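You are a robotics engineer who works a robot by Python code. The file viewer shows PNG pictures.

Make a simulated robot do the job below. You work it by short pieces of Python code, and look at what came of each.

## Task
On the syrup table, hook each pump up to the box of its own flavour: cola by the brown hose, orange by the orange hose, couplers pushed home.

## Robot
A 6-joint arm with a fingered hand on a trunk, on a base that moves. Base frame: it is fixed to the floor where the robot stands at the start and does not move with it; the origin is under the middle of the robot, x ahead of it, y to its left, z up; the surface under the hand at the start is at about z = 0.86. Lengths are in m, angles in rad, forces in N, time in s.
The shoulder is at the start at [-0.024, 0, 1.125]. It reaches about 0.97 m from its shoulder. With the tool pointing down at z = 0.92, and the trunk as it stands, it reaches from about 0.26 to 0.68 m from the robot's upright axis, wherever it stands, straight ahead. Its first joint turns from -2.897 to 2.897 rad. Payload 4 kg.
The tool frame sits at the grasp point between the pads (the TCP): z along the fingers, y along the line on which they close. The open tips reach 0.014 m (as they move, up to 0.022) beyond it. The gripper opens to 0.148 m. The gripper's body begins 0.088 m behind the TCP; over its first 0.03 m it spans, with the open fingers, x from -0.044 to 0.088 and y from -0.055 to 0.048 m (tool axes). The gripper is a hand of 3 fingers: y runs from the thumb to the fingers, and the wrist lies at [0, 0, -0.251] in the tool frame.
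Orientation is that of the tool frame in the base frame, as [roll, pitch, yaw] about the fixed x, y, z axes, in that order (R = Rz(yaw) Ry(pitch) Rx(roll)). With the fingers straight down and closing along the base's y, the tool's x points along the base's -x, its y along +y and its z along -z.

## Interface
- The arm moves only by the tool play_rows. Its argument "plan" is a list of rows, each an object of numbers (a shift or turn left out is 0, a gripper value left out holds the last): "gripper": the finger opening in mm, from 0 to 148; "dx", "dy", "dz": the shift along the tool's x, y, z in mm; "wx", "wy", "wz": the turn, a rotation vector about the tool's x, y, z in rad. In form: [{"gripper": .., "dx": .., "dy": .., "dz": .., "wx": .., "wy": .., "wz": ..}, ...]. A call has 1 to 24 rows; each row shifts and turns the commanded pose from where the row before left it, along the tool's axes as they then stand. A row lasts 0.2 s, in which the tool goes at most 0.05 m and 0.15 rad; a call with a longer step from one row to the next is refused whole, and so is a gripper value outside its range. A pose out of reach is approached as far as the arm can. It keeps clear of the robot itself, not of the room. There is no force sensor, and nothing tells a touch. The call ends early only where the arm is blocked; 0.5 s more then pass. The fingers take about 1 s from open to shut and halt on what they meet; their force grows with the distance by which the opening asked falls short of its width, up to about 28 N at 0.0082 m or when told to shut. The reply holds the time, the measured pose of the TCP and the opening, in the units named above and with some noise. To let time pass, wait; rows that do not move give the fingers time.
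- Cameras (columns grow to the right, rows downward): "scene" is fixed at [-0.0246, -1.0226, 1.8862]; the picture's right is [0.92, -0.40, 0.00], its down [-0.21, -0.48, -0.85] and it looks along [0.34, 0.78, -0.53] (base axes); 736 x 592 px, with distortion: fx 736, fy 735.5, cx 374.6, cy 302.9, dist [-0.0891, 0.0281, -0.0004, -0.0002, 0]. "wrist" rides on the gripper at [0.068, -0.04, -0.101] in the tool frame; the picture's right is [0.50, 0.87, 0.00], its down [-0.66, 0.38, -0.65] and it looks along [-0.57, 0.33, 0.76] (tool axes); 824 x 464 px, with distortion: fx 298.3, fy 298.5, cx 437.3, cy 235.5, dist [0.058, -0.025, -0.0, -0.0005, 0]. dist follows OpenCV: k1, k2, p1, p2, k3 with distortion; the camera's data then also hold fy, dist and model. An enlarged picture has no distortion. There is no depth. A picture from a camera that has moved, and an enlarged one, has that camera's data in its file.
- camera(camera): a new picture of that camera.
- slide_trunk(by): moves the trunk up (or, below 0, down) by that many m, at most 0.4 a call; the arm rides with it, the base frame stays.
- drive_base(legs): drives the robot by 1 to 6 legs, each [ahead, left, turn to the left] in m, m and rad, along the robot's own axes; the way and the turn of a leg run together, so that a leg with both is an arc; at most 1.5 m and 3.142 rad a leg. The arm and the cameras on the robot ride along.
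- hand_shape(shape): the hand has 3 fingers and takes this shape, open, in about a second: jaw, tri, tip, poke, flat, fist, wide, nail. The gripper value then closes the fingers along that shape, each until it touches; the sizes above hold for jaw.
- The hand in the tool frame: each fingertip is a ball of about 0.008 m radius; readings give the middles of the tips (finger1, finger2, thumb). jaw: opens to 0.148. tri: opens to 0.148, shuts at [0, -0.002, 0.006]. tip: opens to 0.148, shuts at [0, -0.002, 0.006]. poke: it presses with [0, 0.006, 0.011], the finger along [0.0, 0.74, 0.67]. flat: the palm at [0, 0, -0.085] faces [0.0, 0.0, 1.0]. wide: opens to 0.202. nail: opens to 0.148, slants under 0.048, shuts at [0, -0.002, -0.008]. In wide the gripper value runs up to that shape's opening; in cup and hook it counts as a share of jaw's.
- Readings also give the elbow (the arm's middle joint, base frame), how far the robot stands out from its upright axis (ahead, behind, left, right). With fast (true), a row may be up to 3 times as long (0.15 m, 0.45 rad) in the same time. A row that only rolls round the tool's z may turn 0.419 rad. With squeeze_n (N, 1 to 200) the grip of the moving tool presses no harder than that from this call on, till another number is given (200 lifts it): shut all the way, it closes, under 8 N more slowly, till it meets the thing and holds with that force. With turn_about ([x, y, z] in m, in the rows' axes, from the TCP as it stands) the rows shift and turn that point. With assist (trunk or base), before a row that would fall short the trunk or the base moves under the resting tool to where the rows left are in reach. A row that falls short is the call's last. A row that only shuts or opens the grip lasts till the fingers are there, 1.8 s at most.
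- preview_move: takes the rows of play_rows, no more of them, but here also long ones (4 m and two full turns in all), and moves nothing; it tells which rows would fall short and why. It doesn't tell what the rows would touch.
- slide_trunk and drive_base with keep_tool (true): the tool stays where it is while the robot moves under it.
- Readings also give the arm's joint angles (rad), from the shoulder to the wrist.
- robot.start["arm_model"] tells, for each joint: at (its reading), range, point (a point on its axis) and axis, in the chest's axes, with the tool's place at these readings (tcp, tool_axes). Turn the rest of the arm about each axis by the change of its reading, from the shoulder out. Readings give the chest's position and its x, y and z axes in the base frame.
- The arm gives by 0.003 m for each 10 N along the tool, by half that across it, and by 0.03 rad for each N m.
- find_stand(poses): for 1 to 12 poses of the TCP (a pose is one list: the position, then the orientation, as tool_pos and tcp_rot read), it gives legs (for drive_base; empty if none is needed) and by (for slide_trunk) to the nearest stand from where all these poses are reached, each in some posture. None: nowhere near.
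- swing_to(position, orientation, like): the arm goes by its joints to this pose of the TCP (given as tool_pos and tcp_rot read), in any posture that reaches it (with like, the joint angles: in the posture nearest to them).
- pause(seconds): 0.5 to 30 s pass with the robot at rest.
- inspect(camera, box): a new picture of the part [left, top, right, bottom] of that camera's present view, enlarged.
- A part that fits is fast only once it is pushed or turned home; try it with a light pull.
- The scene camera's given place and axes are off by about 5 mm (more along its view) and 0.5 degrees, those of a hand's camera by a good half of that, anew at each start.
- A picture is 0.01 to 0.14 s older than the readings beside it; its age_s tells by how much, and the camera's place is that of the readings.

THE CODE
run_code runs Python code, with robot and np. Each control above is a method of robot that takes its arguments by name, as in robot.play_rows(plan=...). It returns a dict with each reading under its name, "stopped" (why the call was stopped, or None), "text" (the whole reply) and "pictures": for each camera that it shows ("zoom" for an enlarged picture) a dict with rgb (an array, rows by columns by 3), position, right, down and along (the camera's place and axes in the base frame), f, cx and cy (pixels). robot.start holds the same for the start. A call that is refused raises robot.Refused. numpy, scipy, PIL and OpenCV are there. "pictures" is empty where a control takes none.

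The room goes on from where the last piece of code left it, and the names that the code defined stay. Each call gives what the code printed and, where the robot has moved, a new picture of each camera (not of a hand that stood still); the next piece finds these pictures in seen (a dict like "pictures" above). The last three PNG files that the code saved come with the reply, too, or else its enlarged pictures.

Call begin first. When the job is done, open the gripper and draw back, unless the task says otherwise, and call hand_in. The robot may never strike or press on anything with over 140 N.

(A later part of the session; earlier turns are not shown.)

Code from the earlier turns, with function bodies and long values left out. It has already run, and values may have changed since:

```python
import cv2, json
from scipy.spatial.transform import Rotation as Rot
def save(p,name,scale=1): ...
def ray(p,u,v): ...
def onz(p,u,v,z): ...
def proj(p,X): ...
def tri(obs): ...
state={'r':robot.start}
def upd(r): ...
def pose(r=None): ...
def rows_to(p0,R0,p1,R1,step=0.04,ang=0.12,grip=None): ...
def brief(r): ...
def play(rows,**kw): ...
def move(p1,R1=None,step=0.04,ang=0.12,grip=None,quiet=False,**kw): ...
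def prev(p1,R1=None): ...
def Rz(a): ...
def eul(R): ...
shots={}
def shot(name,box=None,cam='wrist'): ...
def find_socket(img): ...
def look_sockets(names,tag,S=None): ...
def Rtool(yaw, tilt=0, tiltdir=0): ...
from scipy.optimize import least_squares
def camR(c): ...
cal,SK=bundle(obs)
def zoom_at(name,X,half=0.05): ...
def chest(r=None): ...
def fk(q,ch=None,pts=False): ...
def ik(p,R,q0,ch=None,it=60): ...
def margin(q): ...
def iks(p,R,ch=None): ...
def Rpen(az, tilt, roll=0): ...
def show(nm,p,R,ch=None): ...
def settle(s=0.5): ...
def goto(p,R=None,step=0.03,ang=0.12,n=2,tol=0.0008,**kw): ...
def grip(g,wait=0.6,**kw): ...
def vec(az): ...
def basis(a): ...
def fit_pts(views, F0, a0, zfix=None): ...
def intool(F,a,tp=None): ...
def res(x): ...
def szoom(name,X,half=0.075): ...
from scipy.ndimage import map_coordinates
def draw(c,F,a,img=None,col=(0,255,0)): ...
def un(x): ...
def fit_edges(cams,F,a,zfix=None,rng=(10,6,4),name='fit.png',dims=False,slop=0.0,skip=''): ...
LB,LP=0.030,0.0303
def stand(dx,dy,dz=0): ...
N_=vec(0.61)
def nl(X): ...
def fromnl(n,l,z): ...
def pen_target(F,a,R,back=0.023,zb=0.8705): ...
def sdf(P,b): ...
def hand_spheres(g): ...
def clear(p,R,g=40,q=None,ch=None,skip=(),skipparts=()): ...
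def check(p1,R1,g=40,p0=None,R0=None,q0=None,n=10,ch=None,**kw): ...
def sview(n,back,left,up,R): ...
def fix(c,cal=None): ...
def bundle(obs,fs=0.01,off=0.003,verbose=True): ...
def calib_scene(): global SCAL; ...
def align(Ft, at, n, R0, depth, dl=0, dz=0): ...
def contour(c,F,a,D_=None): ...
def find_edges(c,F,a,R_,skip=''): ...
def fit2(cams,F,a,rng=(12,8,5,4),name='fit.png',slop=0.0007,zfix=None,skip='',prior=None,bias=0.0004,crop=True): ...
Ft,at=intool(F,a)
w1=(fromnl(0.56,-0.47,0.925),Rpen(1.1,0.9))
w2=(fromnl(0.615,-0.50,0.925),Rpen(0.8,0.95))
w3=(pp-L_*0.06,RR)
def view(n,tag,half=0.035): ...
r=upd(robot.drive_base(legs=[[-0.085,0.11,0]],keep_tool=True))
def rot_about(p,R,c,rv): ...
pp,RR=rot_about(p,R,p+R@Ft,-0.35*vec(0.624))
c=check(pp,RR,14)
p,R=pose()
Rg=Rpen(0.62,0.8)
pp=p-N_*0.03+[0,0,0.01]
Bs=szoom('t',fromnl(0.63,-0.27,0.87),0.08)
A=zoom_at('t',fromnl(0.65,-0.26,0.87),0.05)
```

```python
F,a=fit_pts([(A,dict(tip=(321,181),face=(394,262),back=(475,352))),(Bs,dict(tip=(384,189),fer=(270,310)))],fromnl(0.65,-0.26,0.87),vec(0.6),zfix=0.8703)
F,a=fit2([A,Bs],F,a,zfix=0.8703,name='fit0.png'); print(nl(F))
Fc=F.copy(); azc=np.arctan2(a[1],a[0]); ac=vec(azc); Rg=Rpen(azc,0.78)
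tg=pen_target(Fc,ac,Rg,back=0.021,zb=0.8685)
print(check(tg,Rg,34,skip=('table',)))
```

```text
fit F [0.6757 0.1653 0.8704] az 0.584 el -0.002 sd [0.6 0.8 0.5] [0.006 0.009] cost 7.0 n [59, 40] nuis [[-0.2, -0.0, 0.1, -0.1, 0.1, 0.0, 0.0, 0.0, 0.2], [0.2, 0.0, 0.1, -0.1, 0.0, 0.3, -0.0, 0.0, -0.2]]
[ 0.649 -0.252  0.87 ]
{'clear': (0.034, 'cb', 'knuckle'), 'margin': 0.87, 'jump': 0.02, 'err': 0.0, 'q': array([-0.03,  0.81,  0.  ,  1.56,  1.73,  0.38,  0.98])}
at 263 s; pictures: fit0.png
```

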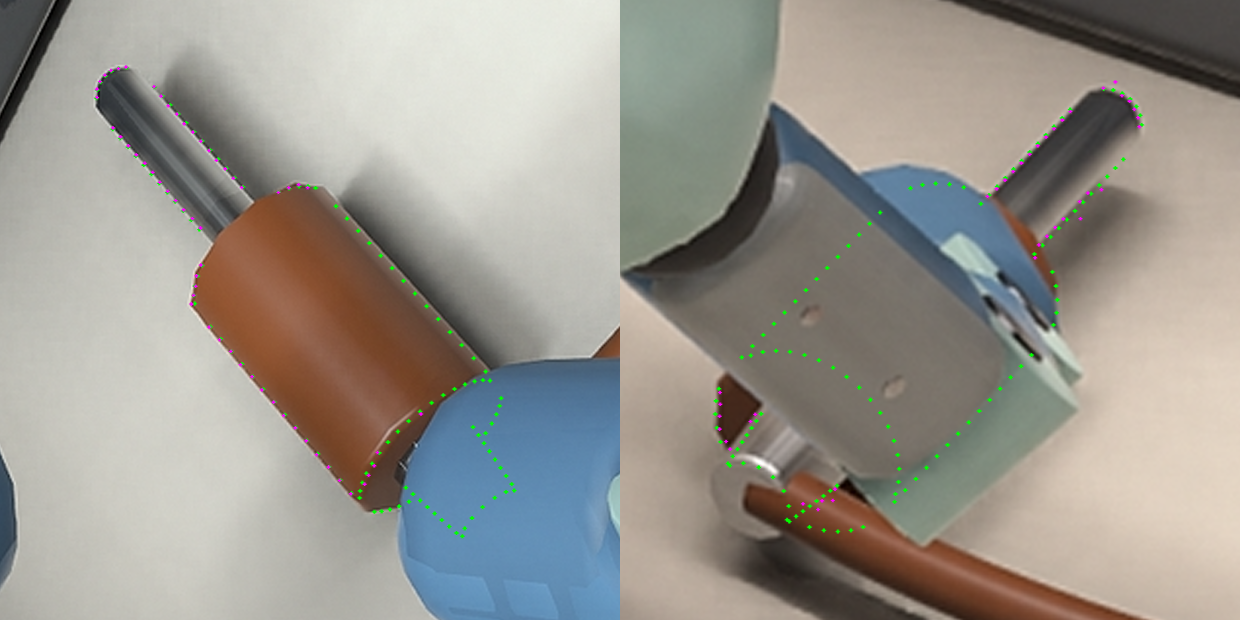

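```python
def ballz():
    p,R=pose(); return np.round([(p+R@np.array(f))[2] for f in state['r']['fingertips']],4)
tg=pen_target(Fc,ac,Rg,back=0.021,zb=0.871)
goto(tg+[0,0,0.02],Rg,step=0.01,n=1)
goto(tg,Rg,step=0.005,n=1); print(ballz(),state['r']['fingertips'])
grip(24,0.8,squeeze_n=12); print(ballz())
def shift(d,step=0.002,wait=0.5,**kw):
    p,R=pose(); r=play(rows_to(p,R,p+np.array(d),R,step),**kw)
    if wait: r=settle(wait)
    return r
for i in range(2):
    r=shift([0,0,-0.002]); brief(r); print(ballz(),r['fingertips'])
A=zoom_at('n0',Fc,0.04)
```

```text
t 266.1 pos [0.6621, 0.1553, 0.903] rot [-2.364, 0.003, -0.985] w 0.0329 q [-0.031, 0.771, 0.0, 1.562, 1.62, 0.377, 1.101] stopped None
t 269.3 pos [0.6611, 0.1549, 0.8814] rot [-2.365, 0.002, -0.985] w 0.0333 q [-0.033, 0.81, 0.0, 1.557, 1.702, 0.377, 1.012] stopped None
[0.8675 0.8697 0.8949] [[0.0214, 0.0131, 0.0065], [-0.0219, 0.0112, 0.0055], [-0.0002, -0.0252, 0.0058]]
grip 24 w 0.0218 [[16.5, 9.7, 5.4], [-16.2, 9.2, 6.2], [-0.4, -17.1, 5.0]]
[0.8708 0.8707 0.8899]
t 272.7 pos [0.661, 0.156, 0.8799] rot [-2.365, 0.002, -0.985] w 0.0248 q [-0.033, 0.813, 0.0, 1.555, 1.709, 0.379, 1.004] stopped None
[0.8687 0.8685 0.8901] [[0.017, 0.01, 0.0058], [-0.017, 0.0097, 0.0065], [0.0002, -0.0202, 0.0056]]
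t 274.1 pos [0.6622, 0.1546, 0.8792] rot [-2.365, 0.0, -0.985] w 0.0229 q [-0.031, 0.817, 0.0, 1.553, 1.714, 0.377, 0.997] stopped None
[0.8688 0.8687 0.8884] [[0.0169, 0.0087, 0.006], [-0.0166, 0.0083, 0.0065], [-0.0001, -0.0195, 0.0062]]
at 274 s; pictures: scene, wrist, 461_zoom.png
```

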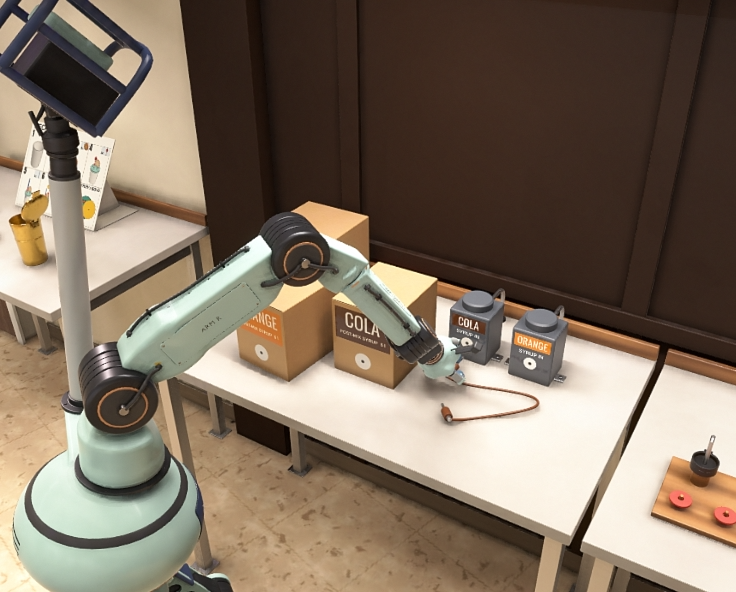

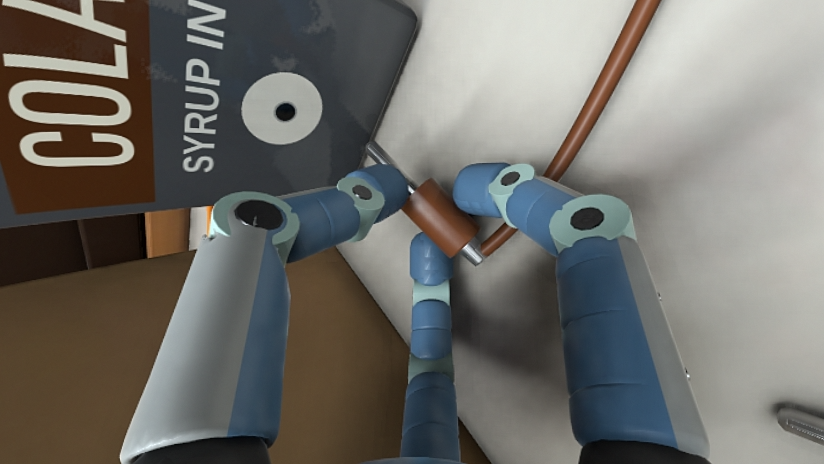

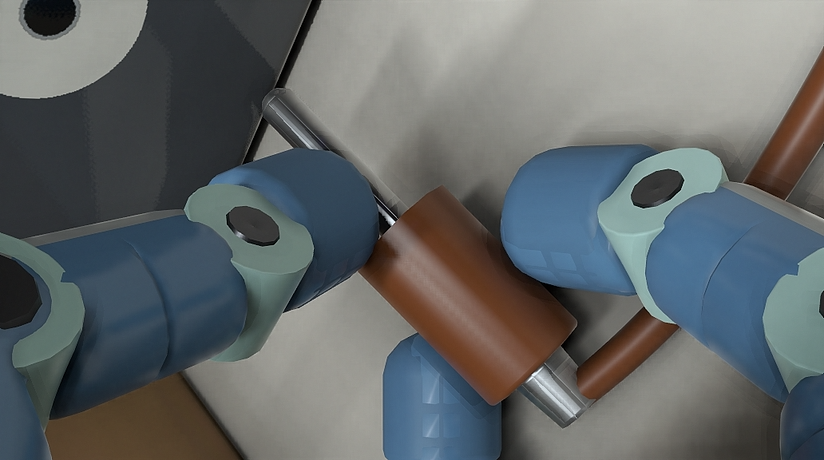

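```python
grip(8,0.6,squeeze_n=12)
r=shift([0,0,0.02],step=0.005); print(r['fingertips'])
p,R=pose(); A=zoom_at('n1',p+R@[0,-0.005,0.015],0.04)
r=settle(4); print(r['fingertips'],r['gripper_width'])
A2=zoom_at('n2',p+R@[0,-0.005,0.015],0.04)
```

```text
grip 8 w 0.0206 [[14.0, 6.2, 5.0], [-14.1, 6.7, 5.5], [0.1, -17.4, 6.1]]
[[0.0149, 0.0081, 0.0049], [-0.0148, 0.0062, 0.006], [0.0002, -0.0176, 0.0052]]
[[0.0149, 0.0081, 0.0049], [-0.0148, 0.0062, 0.006], [0.0002, -0.0176, 0.0052]] 0.0206
at 281 s; pictures: scene, wrist, 468_zoom.png, 471_zoom.png
```

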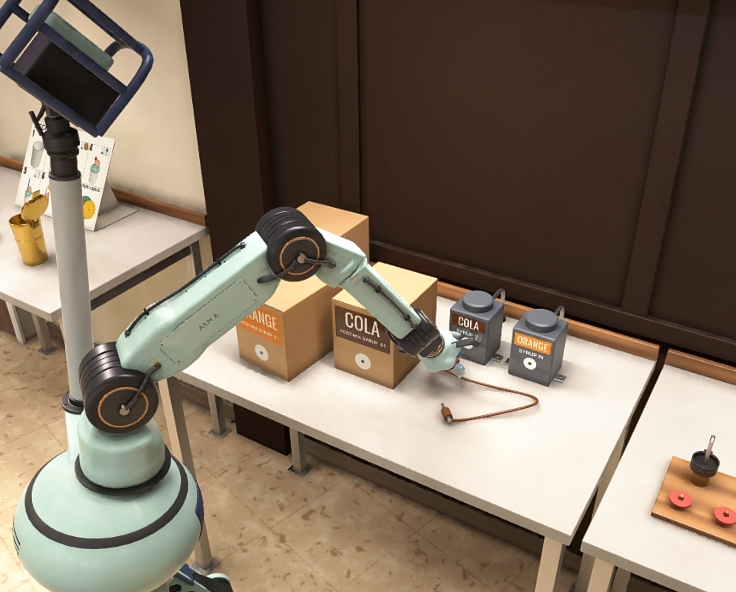

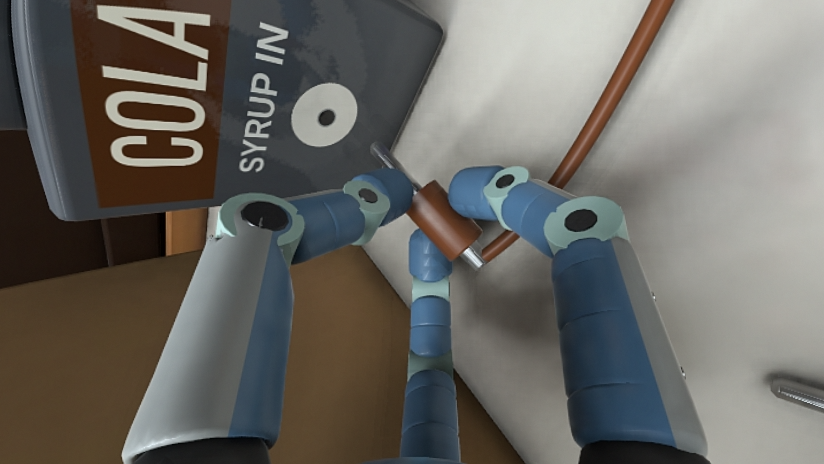

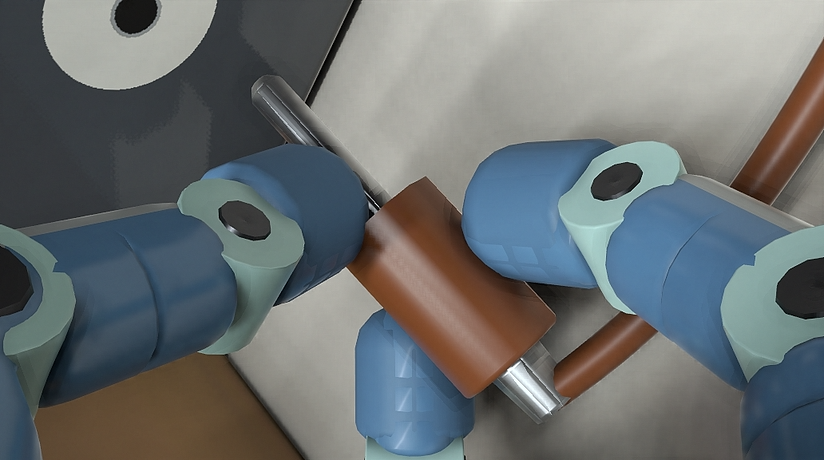

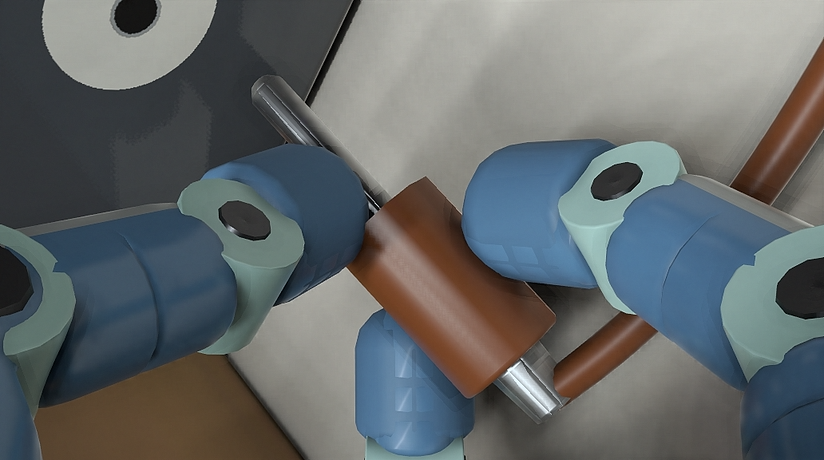

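```python
p,R=pose()
F,a=fit_pts([(A2,dict(tip=(268,93),face=(388,222),back=(513,358),fer=(558,410)))],p+R@[0,-0.008,0.015],R@np.array([0,-0.85,0.52])); intool(F,a)
F,a=fit2([A2],F,a,name='fit0.png',prior=(0.01,0.3)); Ft,at=intool(F,a)
pp,RR=align(Ft,at,'cp',Rpen(0.62,0.6,-0.4),-0.02)
print(check(pp,RR,20))
```

```text
in tool: face [  4.3 -11.6   6.6] axis [ 0.168 -0.881  0.443] tip [  9.3 -38.3  20.1]
fit F [0.6748 0.1611 0.8971] az 0.453 el 0.24 sd [0.7 1.  1.1] [0.015 0.022] cost 6.6 n [52] nuis [[0.0, 0.0, -0.0, -0.2, 0.2, 0.2, -0.0, 0.0, -0.0]]
in tool: face [  3.2 -11.5   8.7] axis [ 0.129 -0.854  0.504] tip [  7.1 -37.3  23.9]
{'clear': (-0.003, 'cb', 'link6'), 'margin': 0.36, 'jump': 0.32, 'err': 0.0, 'q': array([-0.16,  0.72,  0.  ,  1.52, -0.22,  0.16,  2.64])}
at 281 s; pictures: fit0.png
```

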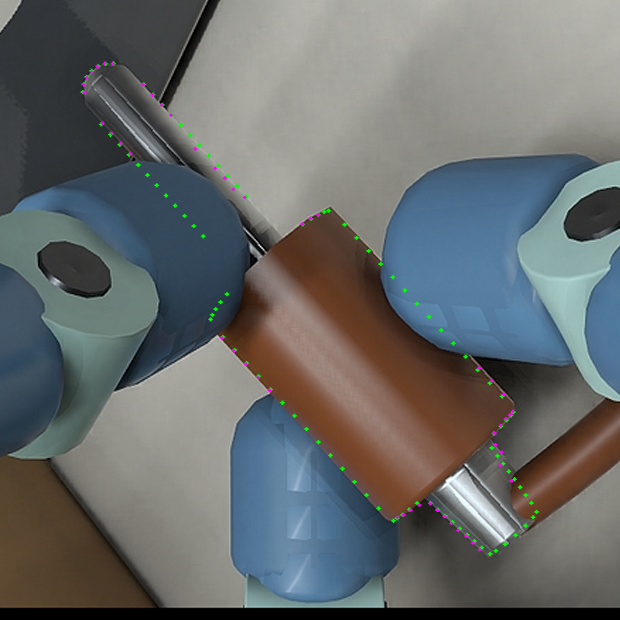

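```python
for roll in [-0.15,0,0.15,0.3]:
    p0,R0=pose();q0=state['r']['joint angles']
    for d in [-0.012,0.0,0.015]:
        pp,RR=align(Ft,at,'cp',Rpen(0.62,0.55,roll),d)
        c=check(pp,RR,20,p0,R0,q0); p0,R0,q0=pp,RR,c['q']; print(roll,d,c)
```

```text
-0.15 -0.012 {'clear': (0.019, 'table', 'tip'), 'margin': 0.98, 'jump': 0.13, 'err': 0.0, 'q': array([-0.09,  0.78,  0.  ,  1.37,  0.5 ,  0.42,  2.02])}
-0.15 0.0 {'clear': (0.016, 'cp', 'dist'), 'margin': 0.93, 'jump': 0.01, 'err': 0.0, 'q': array([-0.1 ,  0.8 ,  0.  ,  1.31,  0.46,  0.44,  2.07])}
-0.15 0.015 {'clear': (0.001, 'cp', 'dist'), 'margin': 0.87, 'jump': 0.01, 'err': 0.0, 'q': array([-0.11,  0.84,  0.  ,  1.24,  0.41,  0.47,  2.13])}
0 -0.012 {'clear': (0.019, 'table', 'tip'), 'margin': 1.03, 'jump': 0.13, 'err': 0.0, 'q': array([-0.04,  0.82,  0.  ,  1.28,  0.63,  0.59,  1.96])}
0 0.0 {'clear': (0.016, 'cp', 'dist'), 'margin': 1.0, 'jump': 0.01, 'err': 0.0, 'q': array([-0.05,  0.85,  0.  ,  1.22,  0.6 ,  0.61,  2.  ])}
0 0.015 {'clear': (0.001, 'cp', 'dist'), 'margin': 0.95, 'jump': 0.01, 'err': 0.0, 'q': array([-0.07,  0.88,  0.  ,  1.15,  0.56,  0.63,  2.05])}
0.15 -0.012 {'clear': (0.019, 'table', 'tip'), 'margin': 1.03, 'jump': 0.15, 'err': 0.0, 'q': array([-0.  ,  0.88,  0.  ,  1.17,  0.72,  0.76,  1.95])}
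0.15 0.0 {'clear': (0.016, 'cp', 'dist'), 'margin': 1.01, 'jump': 0.01, 'err': 0.0, 'q': array([-0.01,  0.91,  0.  ,  1.11,  0.69,  0.78,  1.99])}
0.15 0.015 {'clear': (0.001, 'cp', 'dist'), 'margin': 0.96, 'jump': 0.01, 'err': 0.0, 'q': array([-0.03,  0.94,  0.  ,  1.03,  0.66,  0.8 ,  2.04])}
0.3 -0.012 {'clear': (0.019, 'table', 'tip'), 'margin': 1.02, 'jump': 0.17, 'err': 0.0, 'q': array([0.04, 0.95, 0.  , 1.05, 0.78, 0.93, 1.98])}
0.3 0.0 {'clear': (0.016, 'cp', 'dist'), 'margin': 0.95, 'jump': 0.01, 'err': 0.0, 'q': array([0.03, 0.98, 0.  , 0.99, 0.76, 0.95, 2.02])}
0.3 0.015 {'clear': (0.001, 'cp', 'dist'), 'margin': 0.86, 'jump': 0.01, 'err': 0.0, 'q': array([0.01, 1.02, 0.  , 0.89, 0.74, 0.97, 2.07])}
at 281 s; pictures: none, as the robot has not moved
```

```python
def meas_socket(c,n,X0=None,rng=(22,10,4),fitaz=False):
    im=cv2.GaussianBlur(c['rgb'].astype(np.float32),(0,0),0.9); X=np.array(SK[n][:3] if X0 is None else X0,float); az=SK[n][3]; Xp=X.copy()
    t=np.linspace(0,2*np.pi,72,endpoint=False)
    def circ(X,az,rad): return X+rad*(np.cos(t)[:,None]*vec(az+np.pi/2)+np.sin(t)[:,None]*np.array([0,0,1.]))
    for R_ in rng:
        P=proj(c,circ(X,az,SK[n][4])); T=np.roll(P,-1,0)-np.roll(P,1,0); T/=np.linalg.norm(T,axis=1)[:,None]; N=np.stack([-T[:,1],T[:,0]],1); N*=np.sign(((P-P.mean(0))*N).sum(1))[:,None]
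        s=np.arange(-R_-2,R_+2.01,0.5); keep=[];tg=[];outc=[]
        for i in range(len(t)):
            Q=P[i]+s[:,None]*N[i]
            if Q.min()<1 or Q[:,0].max()>im.shape[1]-2 or Q[:,1].max()>im.shape[0]-2: continue
            val=np.stack([map_coordinates(im[:,:,j],[Q[:,1],Q[:,0]],order=1) for j in range(3)],1)
            g=-np.gradient(val.min(1)); j=g.argmax()
            if g[j]<4 or j<4 or j>len(s)-5: continue
            vi,vo=val[j-4],val[j+4]
            if vi.min()<100 or vi.max()-vi.min()>45 or vo[2]-vo[0]>22 or vo[1]-vo[0]>14: continue
            w=np.maximum(g[j-3:j+4],0); keep.append(i); tg.append((Q[j-3:j+4]*w[:,None]).sum(0)/w.sum())
        keep=np.array(keep);tg=np.array(tg)
        f=lambda x:np.r_[((proj(c,circ(x[:3],x[3],SK[n][4]))[keep]-tg)*N[keep]).sum(1)/0.7,(x[:3]-Xp)/0.004,(x[3]-SK[n][3])/(0.1 if fitaz else 0.004)]
        sol=least_squares(f,np.r_[X,az],x_scale=[.001]*3+[.01],loss='cauchy'); X=sol.x[:3];az=sol.x[3]
    print('socket',np.round(X,4),'az',round(az,3),'d',np.round((X-SK[n][:3])*1000,1),'n',len(keep),'med',round(float(np.median(np.abs(sol.fun)))*0.7,2))
    return X,az
def rel(F,a,X,az):
    d=F+a*LP-X; v=np.array([d@vec(az),d@vec(az+np.pi/2),d[2]])
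    print('tip rel hole mm (depth,left,up)',np.round(v*1000,1),'yaw err %.3f el %.3f'%(np.arctan2(a[1],a[0])-az,a[2])); return v
def measure(n,tag,half=0.04,scene=False,**kw):
    global Ft,at
    p,R=pose(); F=p+R@Ft; a=R@at
    A=zoom_at(tag,F+a*0.008,half); cams=[A]
    Bz=szoom(tag+'s',F+a*0.02,0.06)
    if scene: cams.append(Bz)
    F,a=fit2(cams,F,a,prior=(0.002,0.04),**kw); Ft,at=intool(F,a)
    X,az=meas_socket(A,n); v=rel(F,a,X,az)
    ims=[]
    for c,XX in ((A,X),(Bz,SK[n][:3])):
        im=draw(c,F+XX-X,a); l=vec(az+np.pi/2); t=np.linspace(0,2*np.pi,24,endpoint=False)
        for rad in (SK[n][4],0.0042):
            for q in proj(c,XX+rad*(np.cos(t)[:,None]*l+np.sin(t)[:,None]*np.array([0,0,1]))): cv2.circle(im,tuple(np.round(q*8).astype(int).tolist()),7,(255,0,0),-1,cv2.LINE_AA,3)
        ims.append(cv2.resize(im,(int(im.shape[1]*560/im.shape[0]),560),interpolation=cv2.INTER_CUBIC))
    save(np.hstack(ims),'view.png')
    return F,a,X,v
pp,RR=align(Ft,at,'cp',Rpen(0.62,0.55,-0.15),-0.014)
move(pp-N_*0.008,RR,step=0.006,ang=0.04,quiet=True)
goto(pp,RR,step=0.005,n=1); print(state['r']['fingertips'])
F,a,X,v=measure('cp','o1',0.045)
```

```text
t 285.7 pos [0.6682, 0.1549, 0.915] rot [-2.628, -0.15, -0.814] w 0.0205 q [-0.091, 0.775, 0.0, 1.37, 0.494, 0.414, 2.025] stopped None
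[[0.0149, 0.0081, 0.0049], [-0.0148, 0.0062, 0.006], [0.0002, -0.0176, 0.0052]]
fit F [0.6801 0.1623 0.9124] az 0.634 el -0.001 sd [0.7 0.8 1.1] [0.01  0.022] cost 9.3 n [53] nuis [[-0.1, 0.0, -0.2, -0.3, 0.1, 0.2, 0.0, -0.0, -0.1]]
in tool: face [  2.4 -10.5   9.4] axis [ 0.121 -0.855  0.504] tip [  6.  -36.4  24.6]
socket [0.7175 0.1881 0.9146] az 0.621 d [1.5 0.6 2. ] n 72 med 0.24
tip rel hole mm (depth,left,up) [-15.2   1.2  -2.2] yaw err 0.013 el -0.001
at 286 s; pictures: scene, wrist, fit.png, view.png
```

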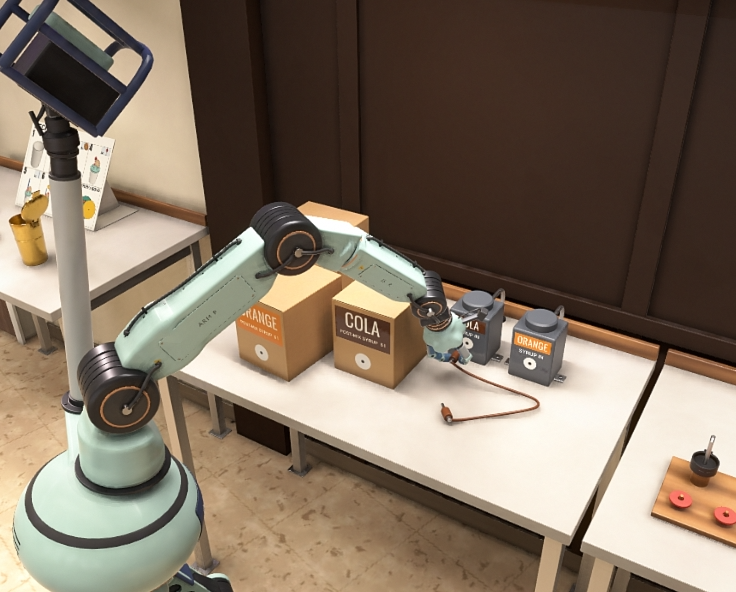

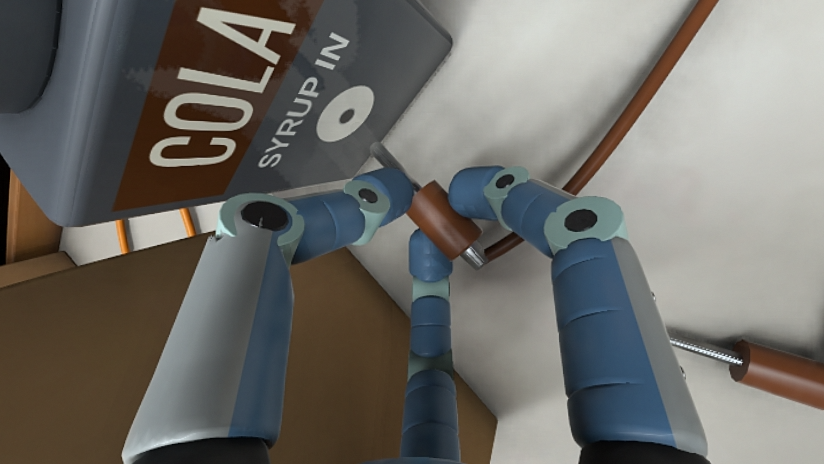

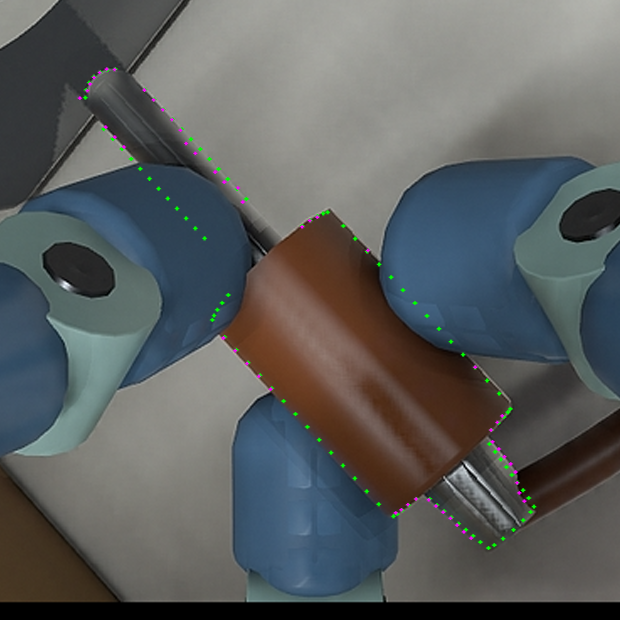

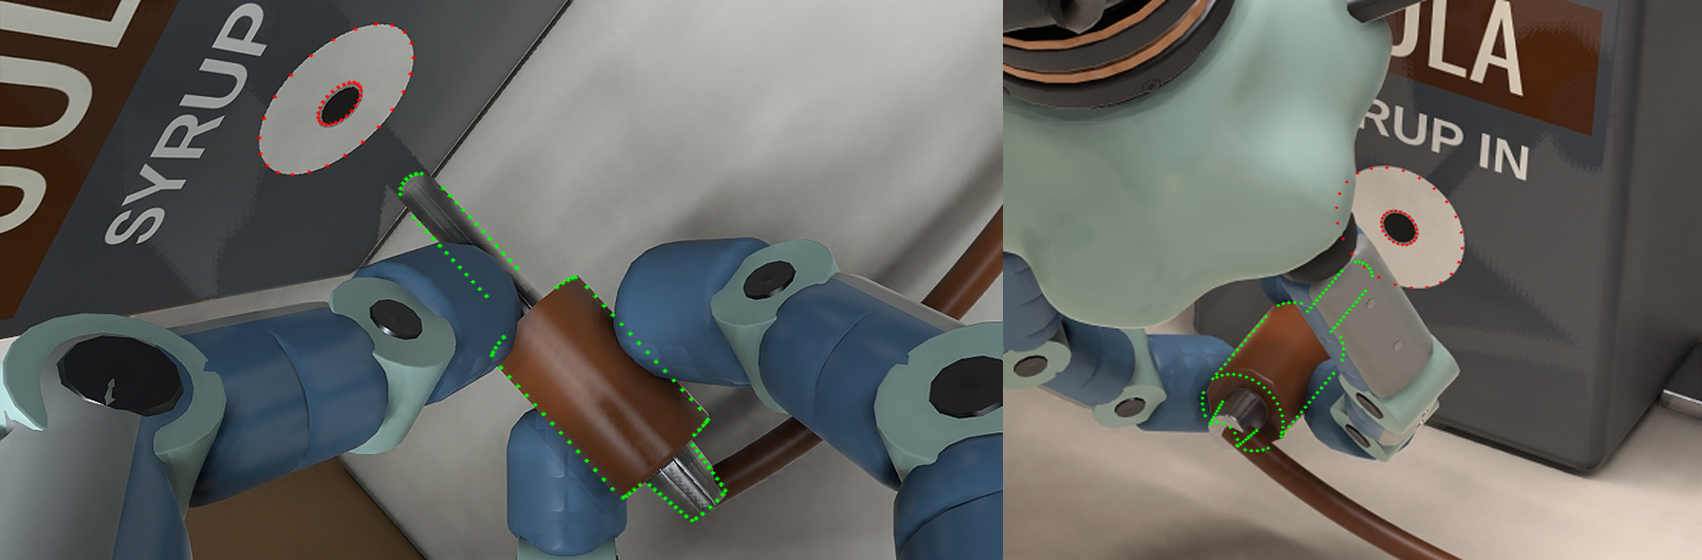

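```python
def measure2(n,tag,half=0.045,shoot=True,rng=(10,7,5,4),prior=(0.003,0.05),use_scene=True):
    global Ft,at
    p,R=pose(); F=p+R@Ft; a=R@at
    if shoot: zoom_at(tag,F+a*0.008,half); szoom(tag+'s',F+a*0.02,0.06)
    A=fix(shots[tag]); Bz=fix(shots[tag+'s'])
    X,az=meas_socket(A,n); d=SK[n][:3]-X
    A['position']=A['position']+d
    F,a=fit2([A,Bz] if use_scene else [A],F+d,a,prior=prior,slop=0.0004,rng=rng); Ft,at=intool(F-d,a)
    v=rel(F,a,SK[n][:3],az); ims=[]
    for c in (A,Bz):
        im=draw(c,F,a); l=vec(az+np.pi/2); t=np.linspace(0,2*np.pi,24,endpoint=False)
        for rad in (SK[n][4],0.0042):
            for q in proj(c,SK[n][:3]+rad*(np.cos(t)[:,None]*l+np.sin(t)[:,None]*np.array([0,0,1]))): cv2.circle(im,tuple(np.round(q*8).astype(int).tolist()),7,(255,0,0),-1,cv2.LINE_AA,3)
        ims.append(cv2.resize(im,(int(im.shape[1]*560/im.shape[0]),560),interpolation=cv2.INTER_CUBIC))
    save(np.hstack(ims),'view.png')
    return F,a,v
F,a,v=measure2('cp','o1',shoot=False)
```

```text
socket [0.7175 0.1881 0.9146] az 0.621 d [1.5 0.6 2. ] n 72 med 0.24
fit F [0.6786 0.1617 0.911 ] az 0.641 el -0.015 sd [0.4 0.5 0.6] [0.005 0.01 ] cost 14.8 n [53, 28] nuis [[-0.0, -0.1, -0.1, -0.2, 0.1, 0.1, 0.0, -0.1, -0.1], [0.0, 0.1, 0.1, 0.0, 0.1, -0.2, 0.0, 0.0, -0.0]]
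in tool: face [  2.5 -10.7   8.8] axis [ 0.112 -0.849  0.516] tip [  5.9 -36.4  24.4]
tip rel hole mm (depth,left,up) [-15.2   1.3  -2.1] yaw err 0.020 el -0.015
at 286 s; pictures: fit.png, view.png
```

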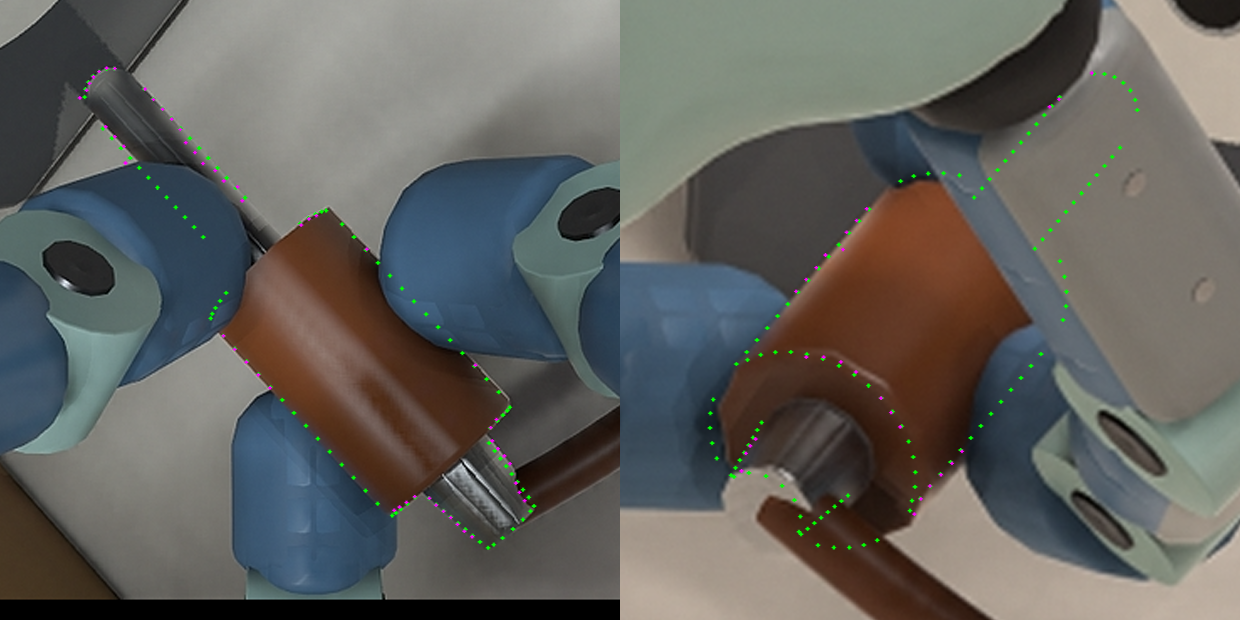

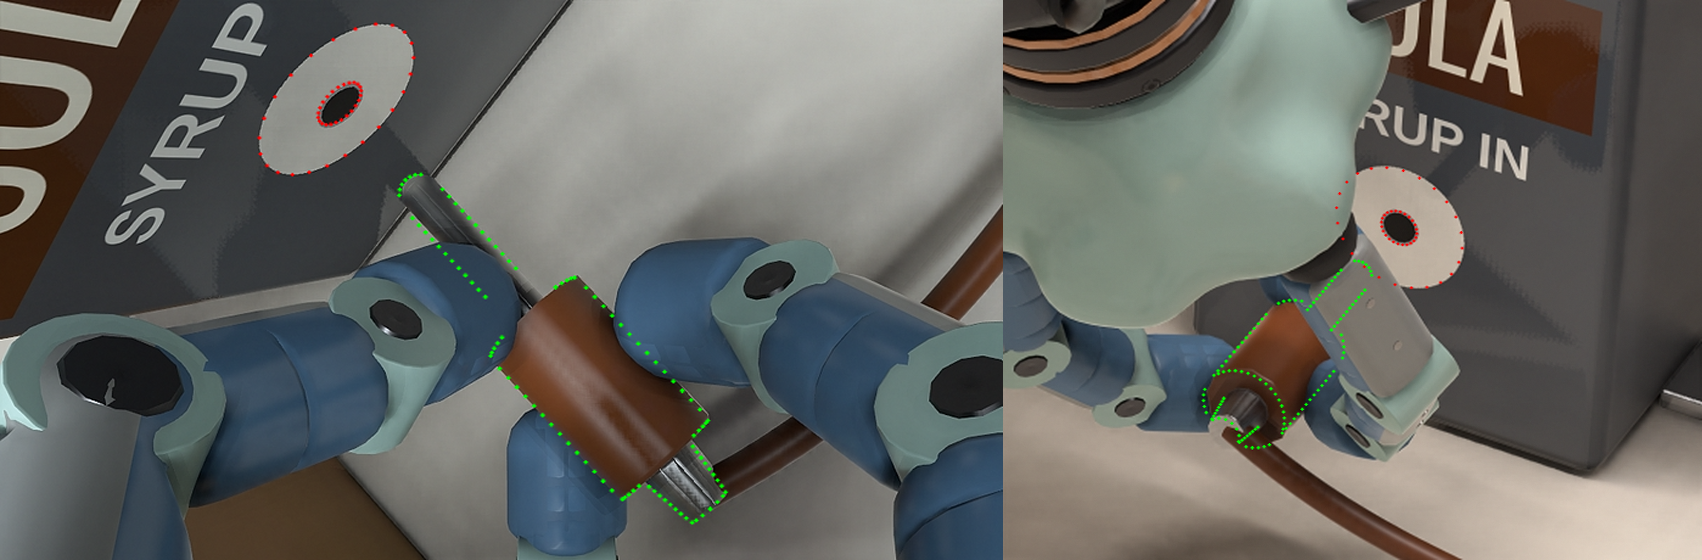

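```python
def nudge(n,v,a,depth,rot=True,step=0.004,gain=1.0):
    p,R=pose(); d=vec(SK[n][3]); l=vec(SK[n][3]+np.pi/2)
    T=p+R@(Ft+at*LP); pp,RR=(rot_about(p,R,T,np.cross(a,d)) if rot else (p,R))
    pp=pp+d*(depth-v[0])-gain*(l*v[1]+np.array([0,0,v[2]]))
    r=play(rows_to(p,R,pp,RR,step,0.03)); r=settle(); brief(r); print(r['fingertips']); return r
nudge('cp',v,a,-0.003)
F,a,v=measure2('cp','o2')
```

```text
t 287.4 pos [0.6777, 0.1616, 0.9186] rot [-2.608, -0.149, -0.834] w 0.0205 q [-0.099, 0.791, 0.0, 1.339, 0.49, 0.407, 2.054] stopped None
[[0.0149, 0.0081, 0.0049], [-0.0148, 0.0062, 0.006], [0.0002, -0.0176, 0.0052]]
socket [0.7176 0.1878 0.9154] az 0.622 d [1.6 0.2 2.8] n 67 med 0.19
fit F [0.6889 0.1676 0.914 ] az 0.611 el 0.023 sd [0.3 0.5 0.6] [0.004 0.009] cost 11.9 n [49, 31] nuis [[0.1, -0.1, -0.1, -0.3, 0.0, 0.1, 0.1, -0.1, -0.1], [-0.1, 0.1, 0.1, -0.0, 0.1, -0.2, -0.0, 0.0, -0.1]]
in tool: face [  3.7 -10.6   9. ] axis [ 0.128 -0.856  0.501] tip [  7.6 -36.5  24.1]
tip rel hole mm (depth,left,up) [-3.4 -0.8  2.1] yaw err -0.011 el 0.023
at 287 s; pictures: scene, wrist, fit.png, view.png
```

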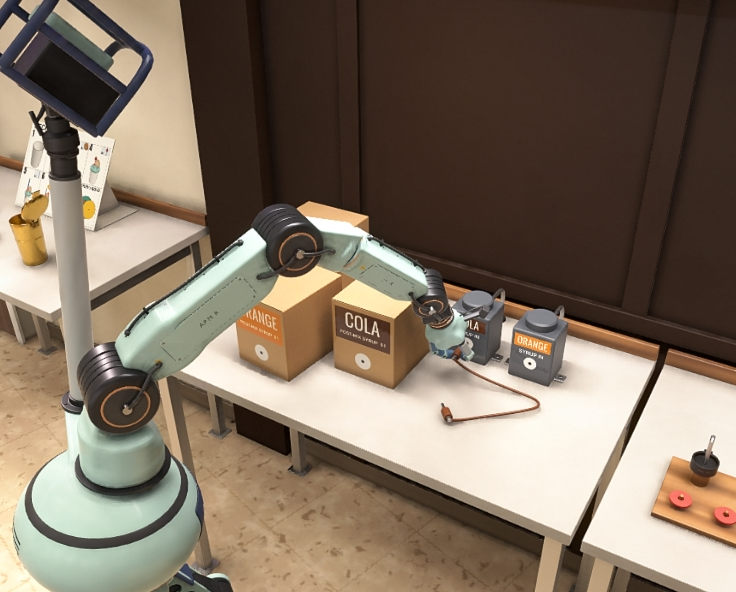

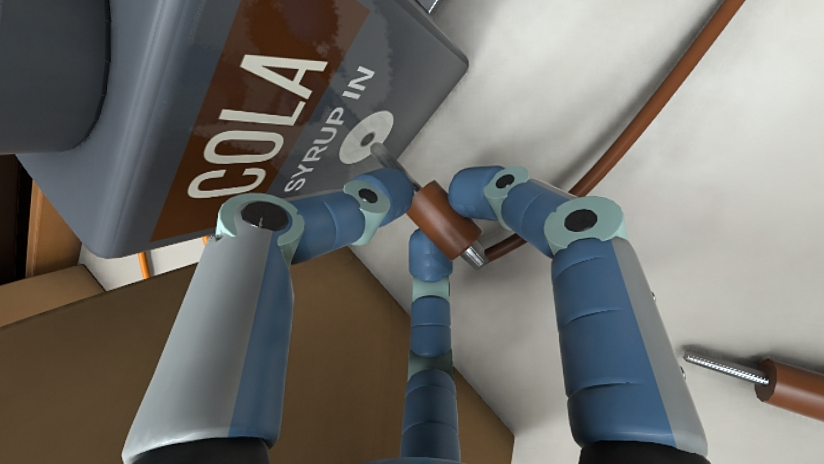

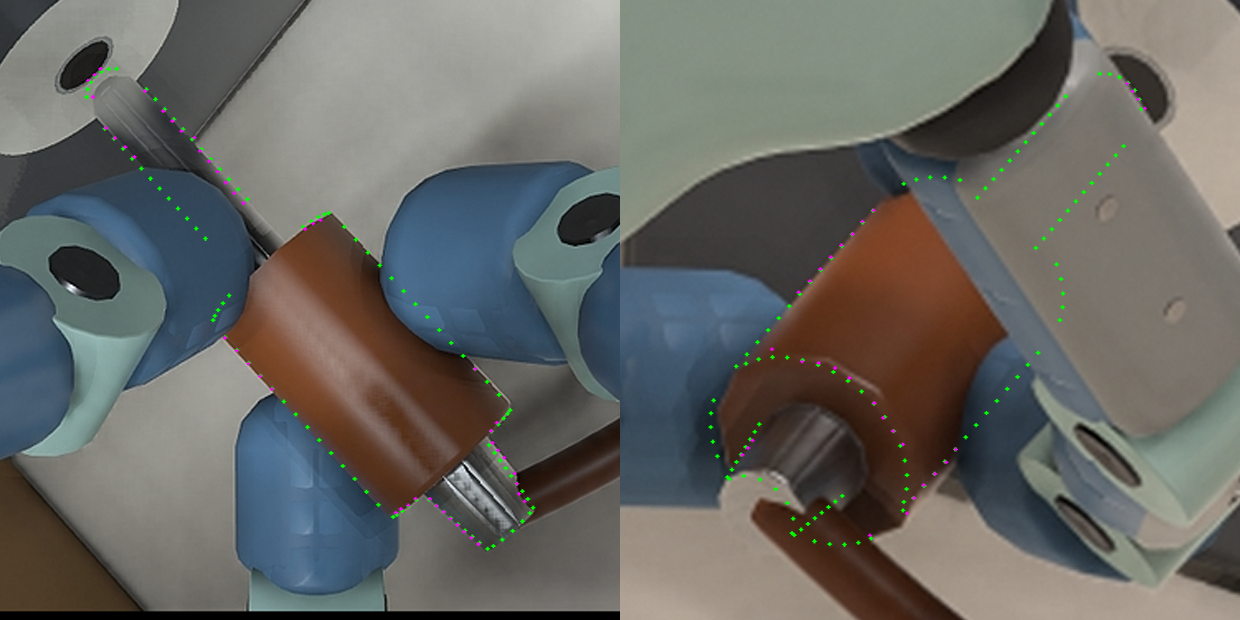

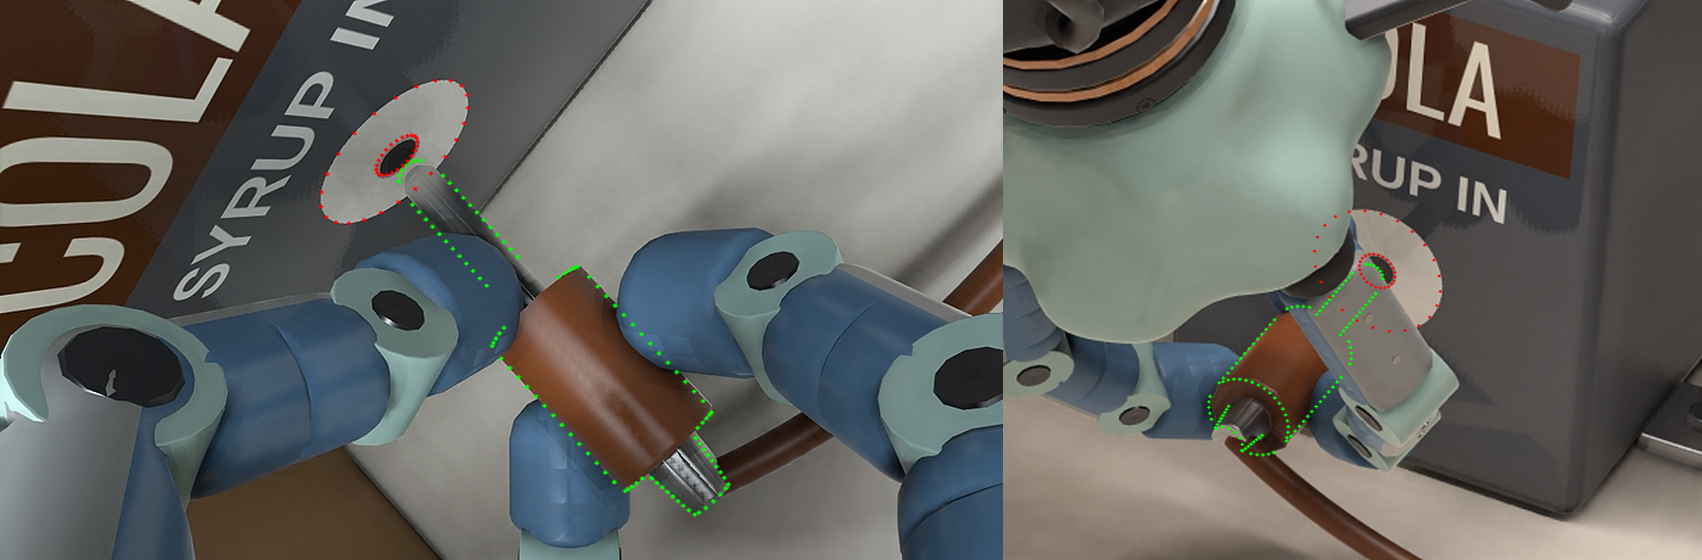

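```python
Ft=np.array([2.7,-10.8,8.8])/1000; at=np.array([0.118,-0.852,0.510]); at/=np.linalg.norm(at)
def quick(n,tag,half=0.04):
    p,R=pose(); F=p+R@Ft; a=R@at
    A=zoom_at(tag,F+a*0.012,half); X,az=meas_socket(A,n); v=rel(F,a,X,az); Bz=szoom(tag+'s',F+a*0.015,0.06); ims=[]
    for c,XX in ((A,X),(Bz,SK[n][:3])):
        im=draw(c,F+XX-X,a); ims.append(cv2.resize(im,(int(im.shape[1]*560/im.shape[0]),560),interpolation=cv2.INTER_CUBIC))
    save(np.hstack(ims),'view.png'); return F,a,v
F,a,v=quick('cp','o2')
nudge('cp',v,a,-0.002,rot=False)
F,a,v=quick('cp','o3')
nudge('cp',v,a,0.008,rot=False,step=0.002,gain=0.7)
F,a,v=quick('cp','o4'); save(shots['o4'],'raw.png')
```

```text
socket [0.7176 0.1877 0.9155] az 0.622 d [1.6 0.2 2.9] n 67 med 0.22
tip rel hole mm (depth,left,up) [-3.3  0.5  1.8] yaw err -0.003 el 0.012
t 288.3 pos [0.6787, 0.1627, 0.9153] rot [-2.608, -0.149, -0.834] w 0.0205 q [-0.101, 0.798, 0.0, 1.332, 0.489, 0.407, 2.056] stopped None
[[0.0149, 0.0081, 0.0049], [-0.0148, 0.0062, 0.006], [0.0002, -0.0176, 0.0052]]
socket [0.7175 0.1879 0.9151] az 0.621 d [1.5 0.4 2.5] n 67 med 0.19
tip rel hole mm (depth,left,up) [-1.9  0.6 -1.1] yaw err -0.002 el 0.012
t 290.1 pos [0.6884, 0.1673, 0.9149] rot [-2.609, -0.151, -0.836] w 0.0205 q [-0.106, 0.82, 0.0, 1.281, 0.456, 0.429, 2.096] stopped None
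[[0.0149, 0.0081, 0.0049], [-0.0136, 0.007, 0.0053], [0.0002, -0.0176, 0.0052]]
socket [0.7171 0.1879 0.9148] az 0.624 d [1.1 0.4 2.2] n 32 med 0.06
tip rel hole mm (depth,left,up) [ 9.  -1.6 -1.2] yaw err -0.007 el 0.011
at 290 s; pictures: scene, wrist, view.png, raw.png
```

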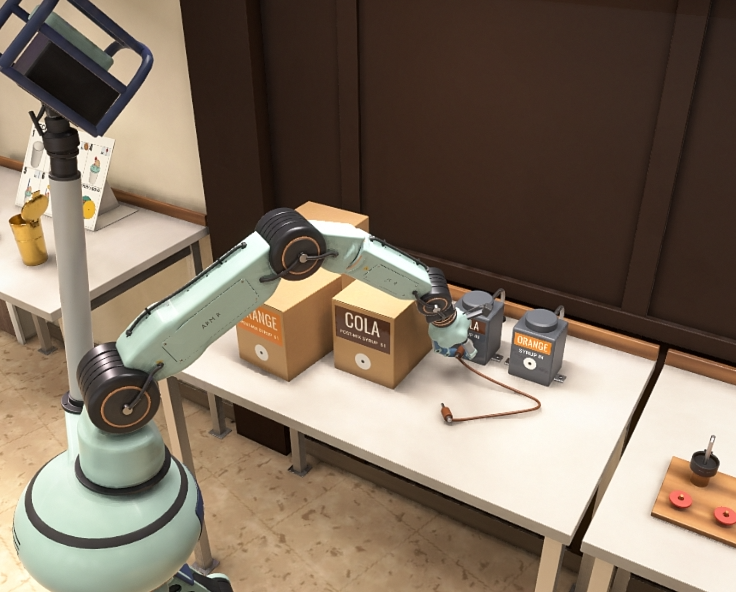

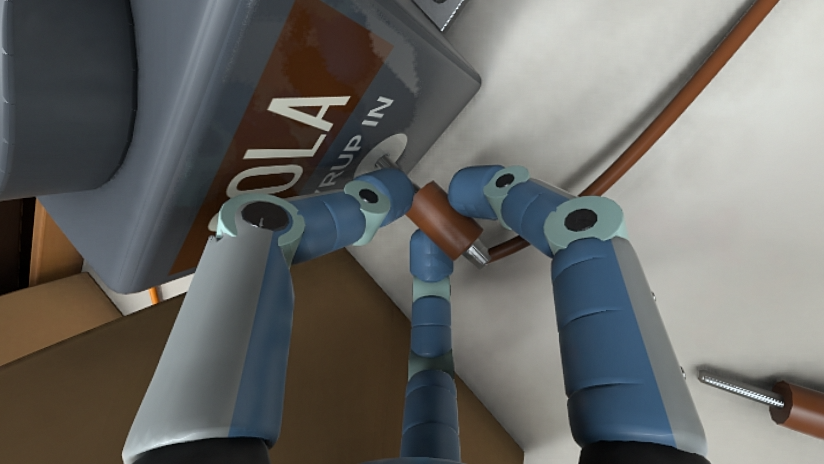

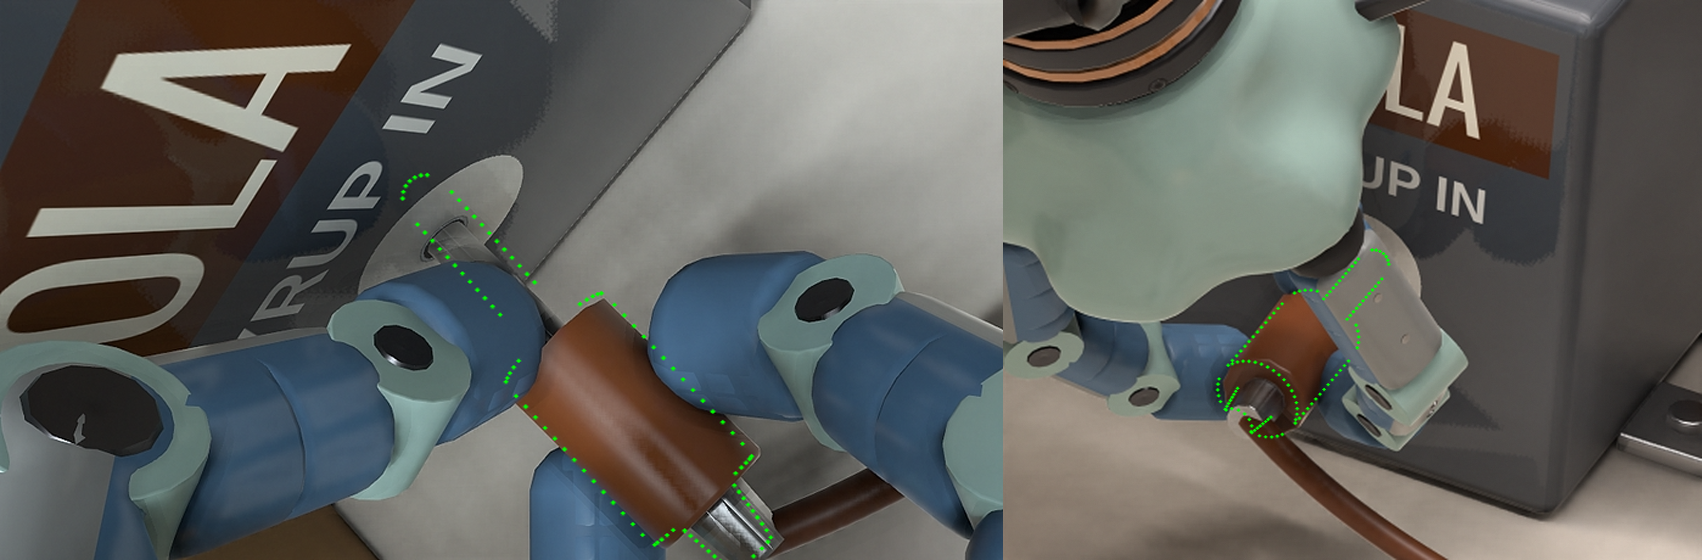

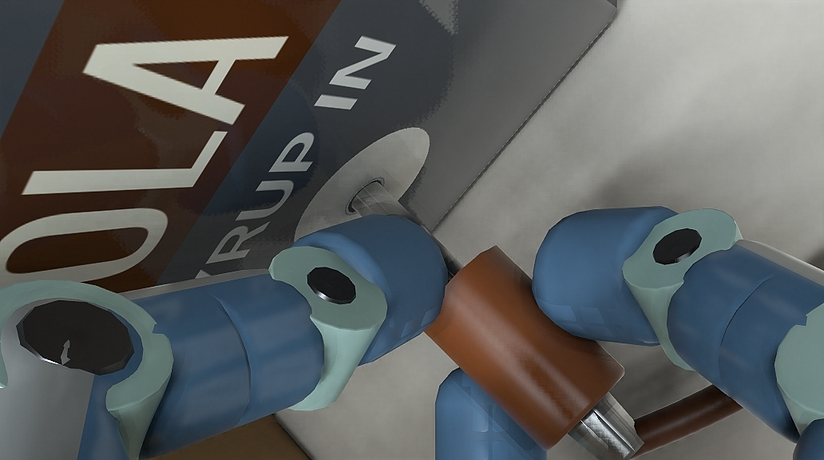

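```python
nudge('cp',v,a,0.016,rot=False,step=0.002,gain=0.9)
p,R=pose(); A=zoom_at('o5',p+R@Ft,0.04); Bz=szoom('o5s',p+R@Ft,0.06)
F,a=fit2([A,Bz],p+R@Ft,R@at,skip='t',prior=(0.004,0.1),slop=0.001); intool(F,a); rel(F,a,SK['cp'][:3]+[0.0013,0.0004,0.0023],0.622); save(A,'raw.png')
```

```text
t 292.0 pos [0.6903, 0.1701, 0.9172] rot [-2.609, -0.151, -0.836] w 0.0198 q [-0.113, 0.829, 0.0, 1.258, 0.435, 0.44, 2.124] stopped None
[[0.0143, 0.0091, 0.0049], [-0.0135, 0.006, 0.0047], [0.0004, -0.0162, 0.0047]]
fit F [0.7016 0.1763 0.9138] az 0.629 el 0.022 sd [0.9 1.  1.4] [0.017 0.037] cost 8.9 n [35, 31] nuis [[0.0, -0.1, -0.1, -0.0, 0.1, 0.3, 0.0, -0.0, -0.0], [-0.1, 0.1, -0.0, -0.1, 0.1, -0.1, -0.0, 0.0, -0.0]]
in tool: face [ 2.4 -8.9  9.7] axis [ 0.107 -0.859  0.5  ] tip [  5.6 -34.9  24.8]
tip rel hole mm (depth,left,up) [10.7 -0.  -0.5] yaw err 0.007 el 0.022
at 292 s; pictures: scene, wrist, fit.png, raw.png
```

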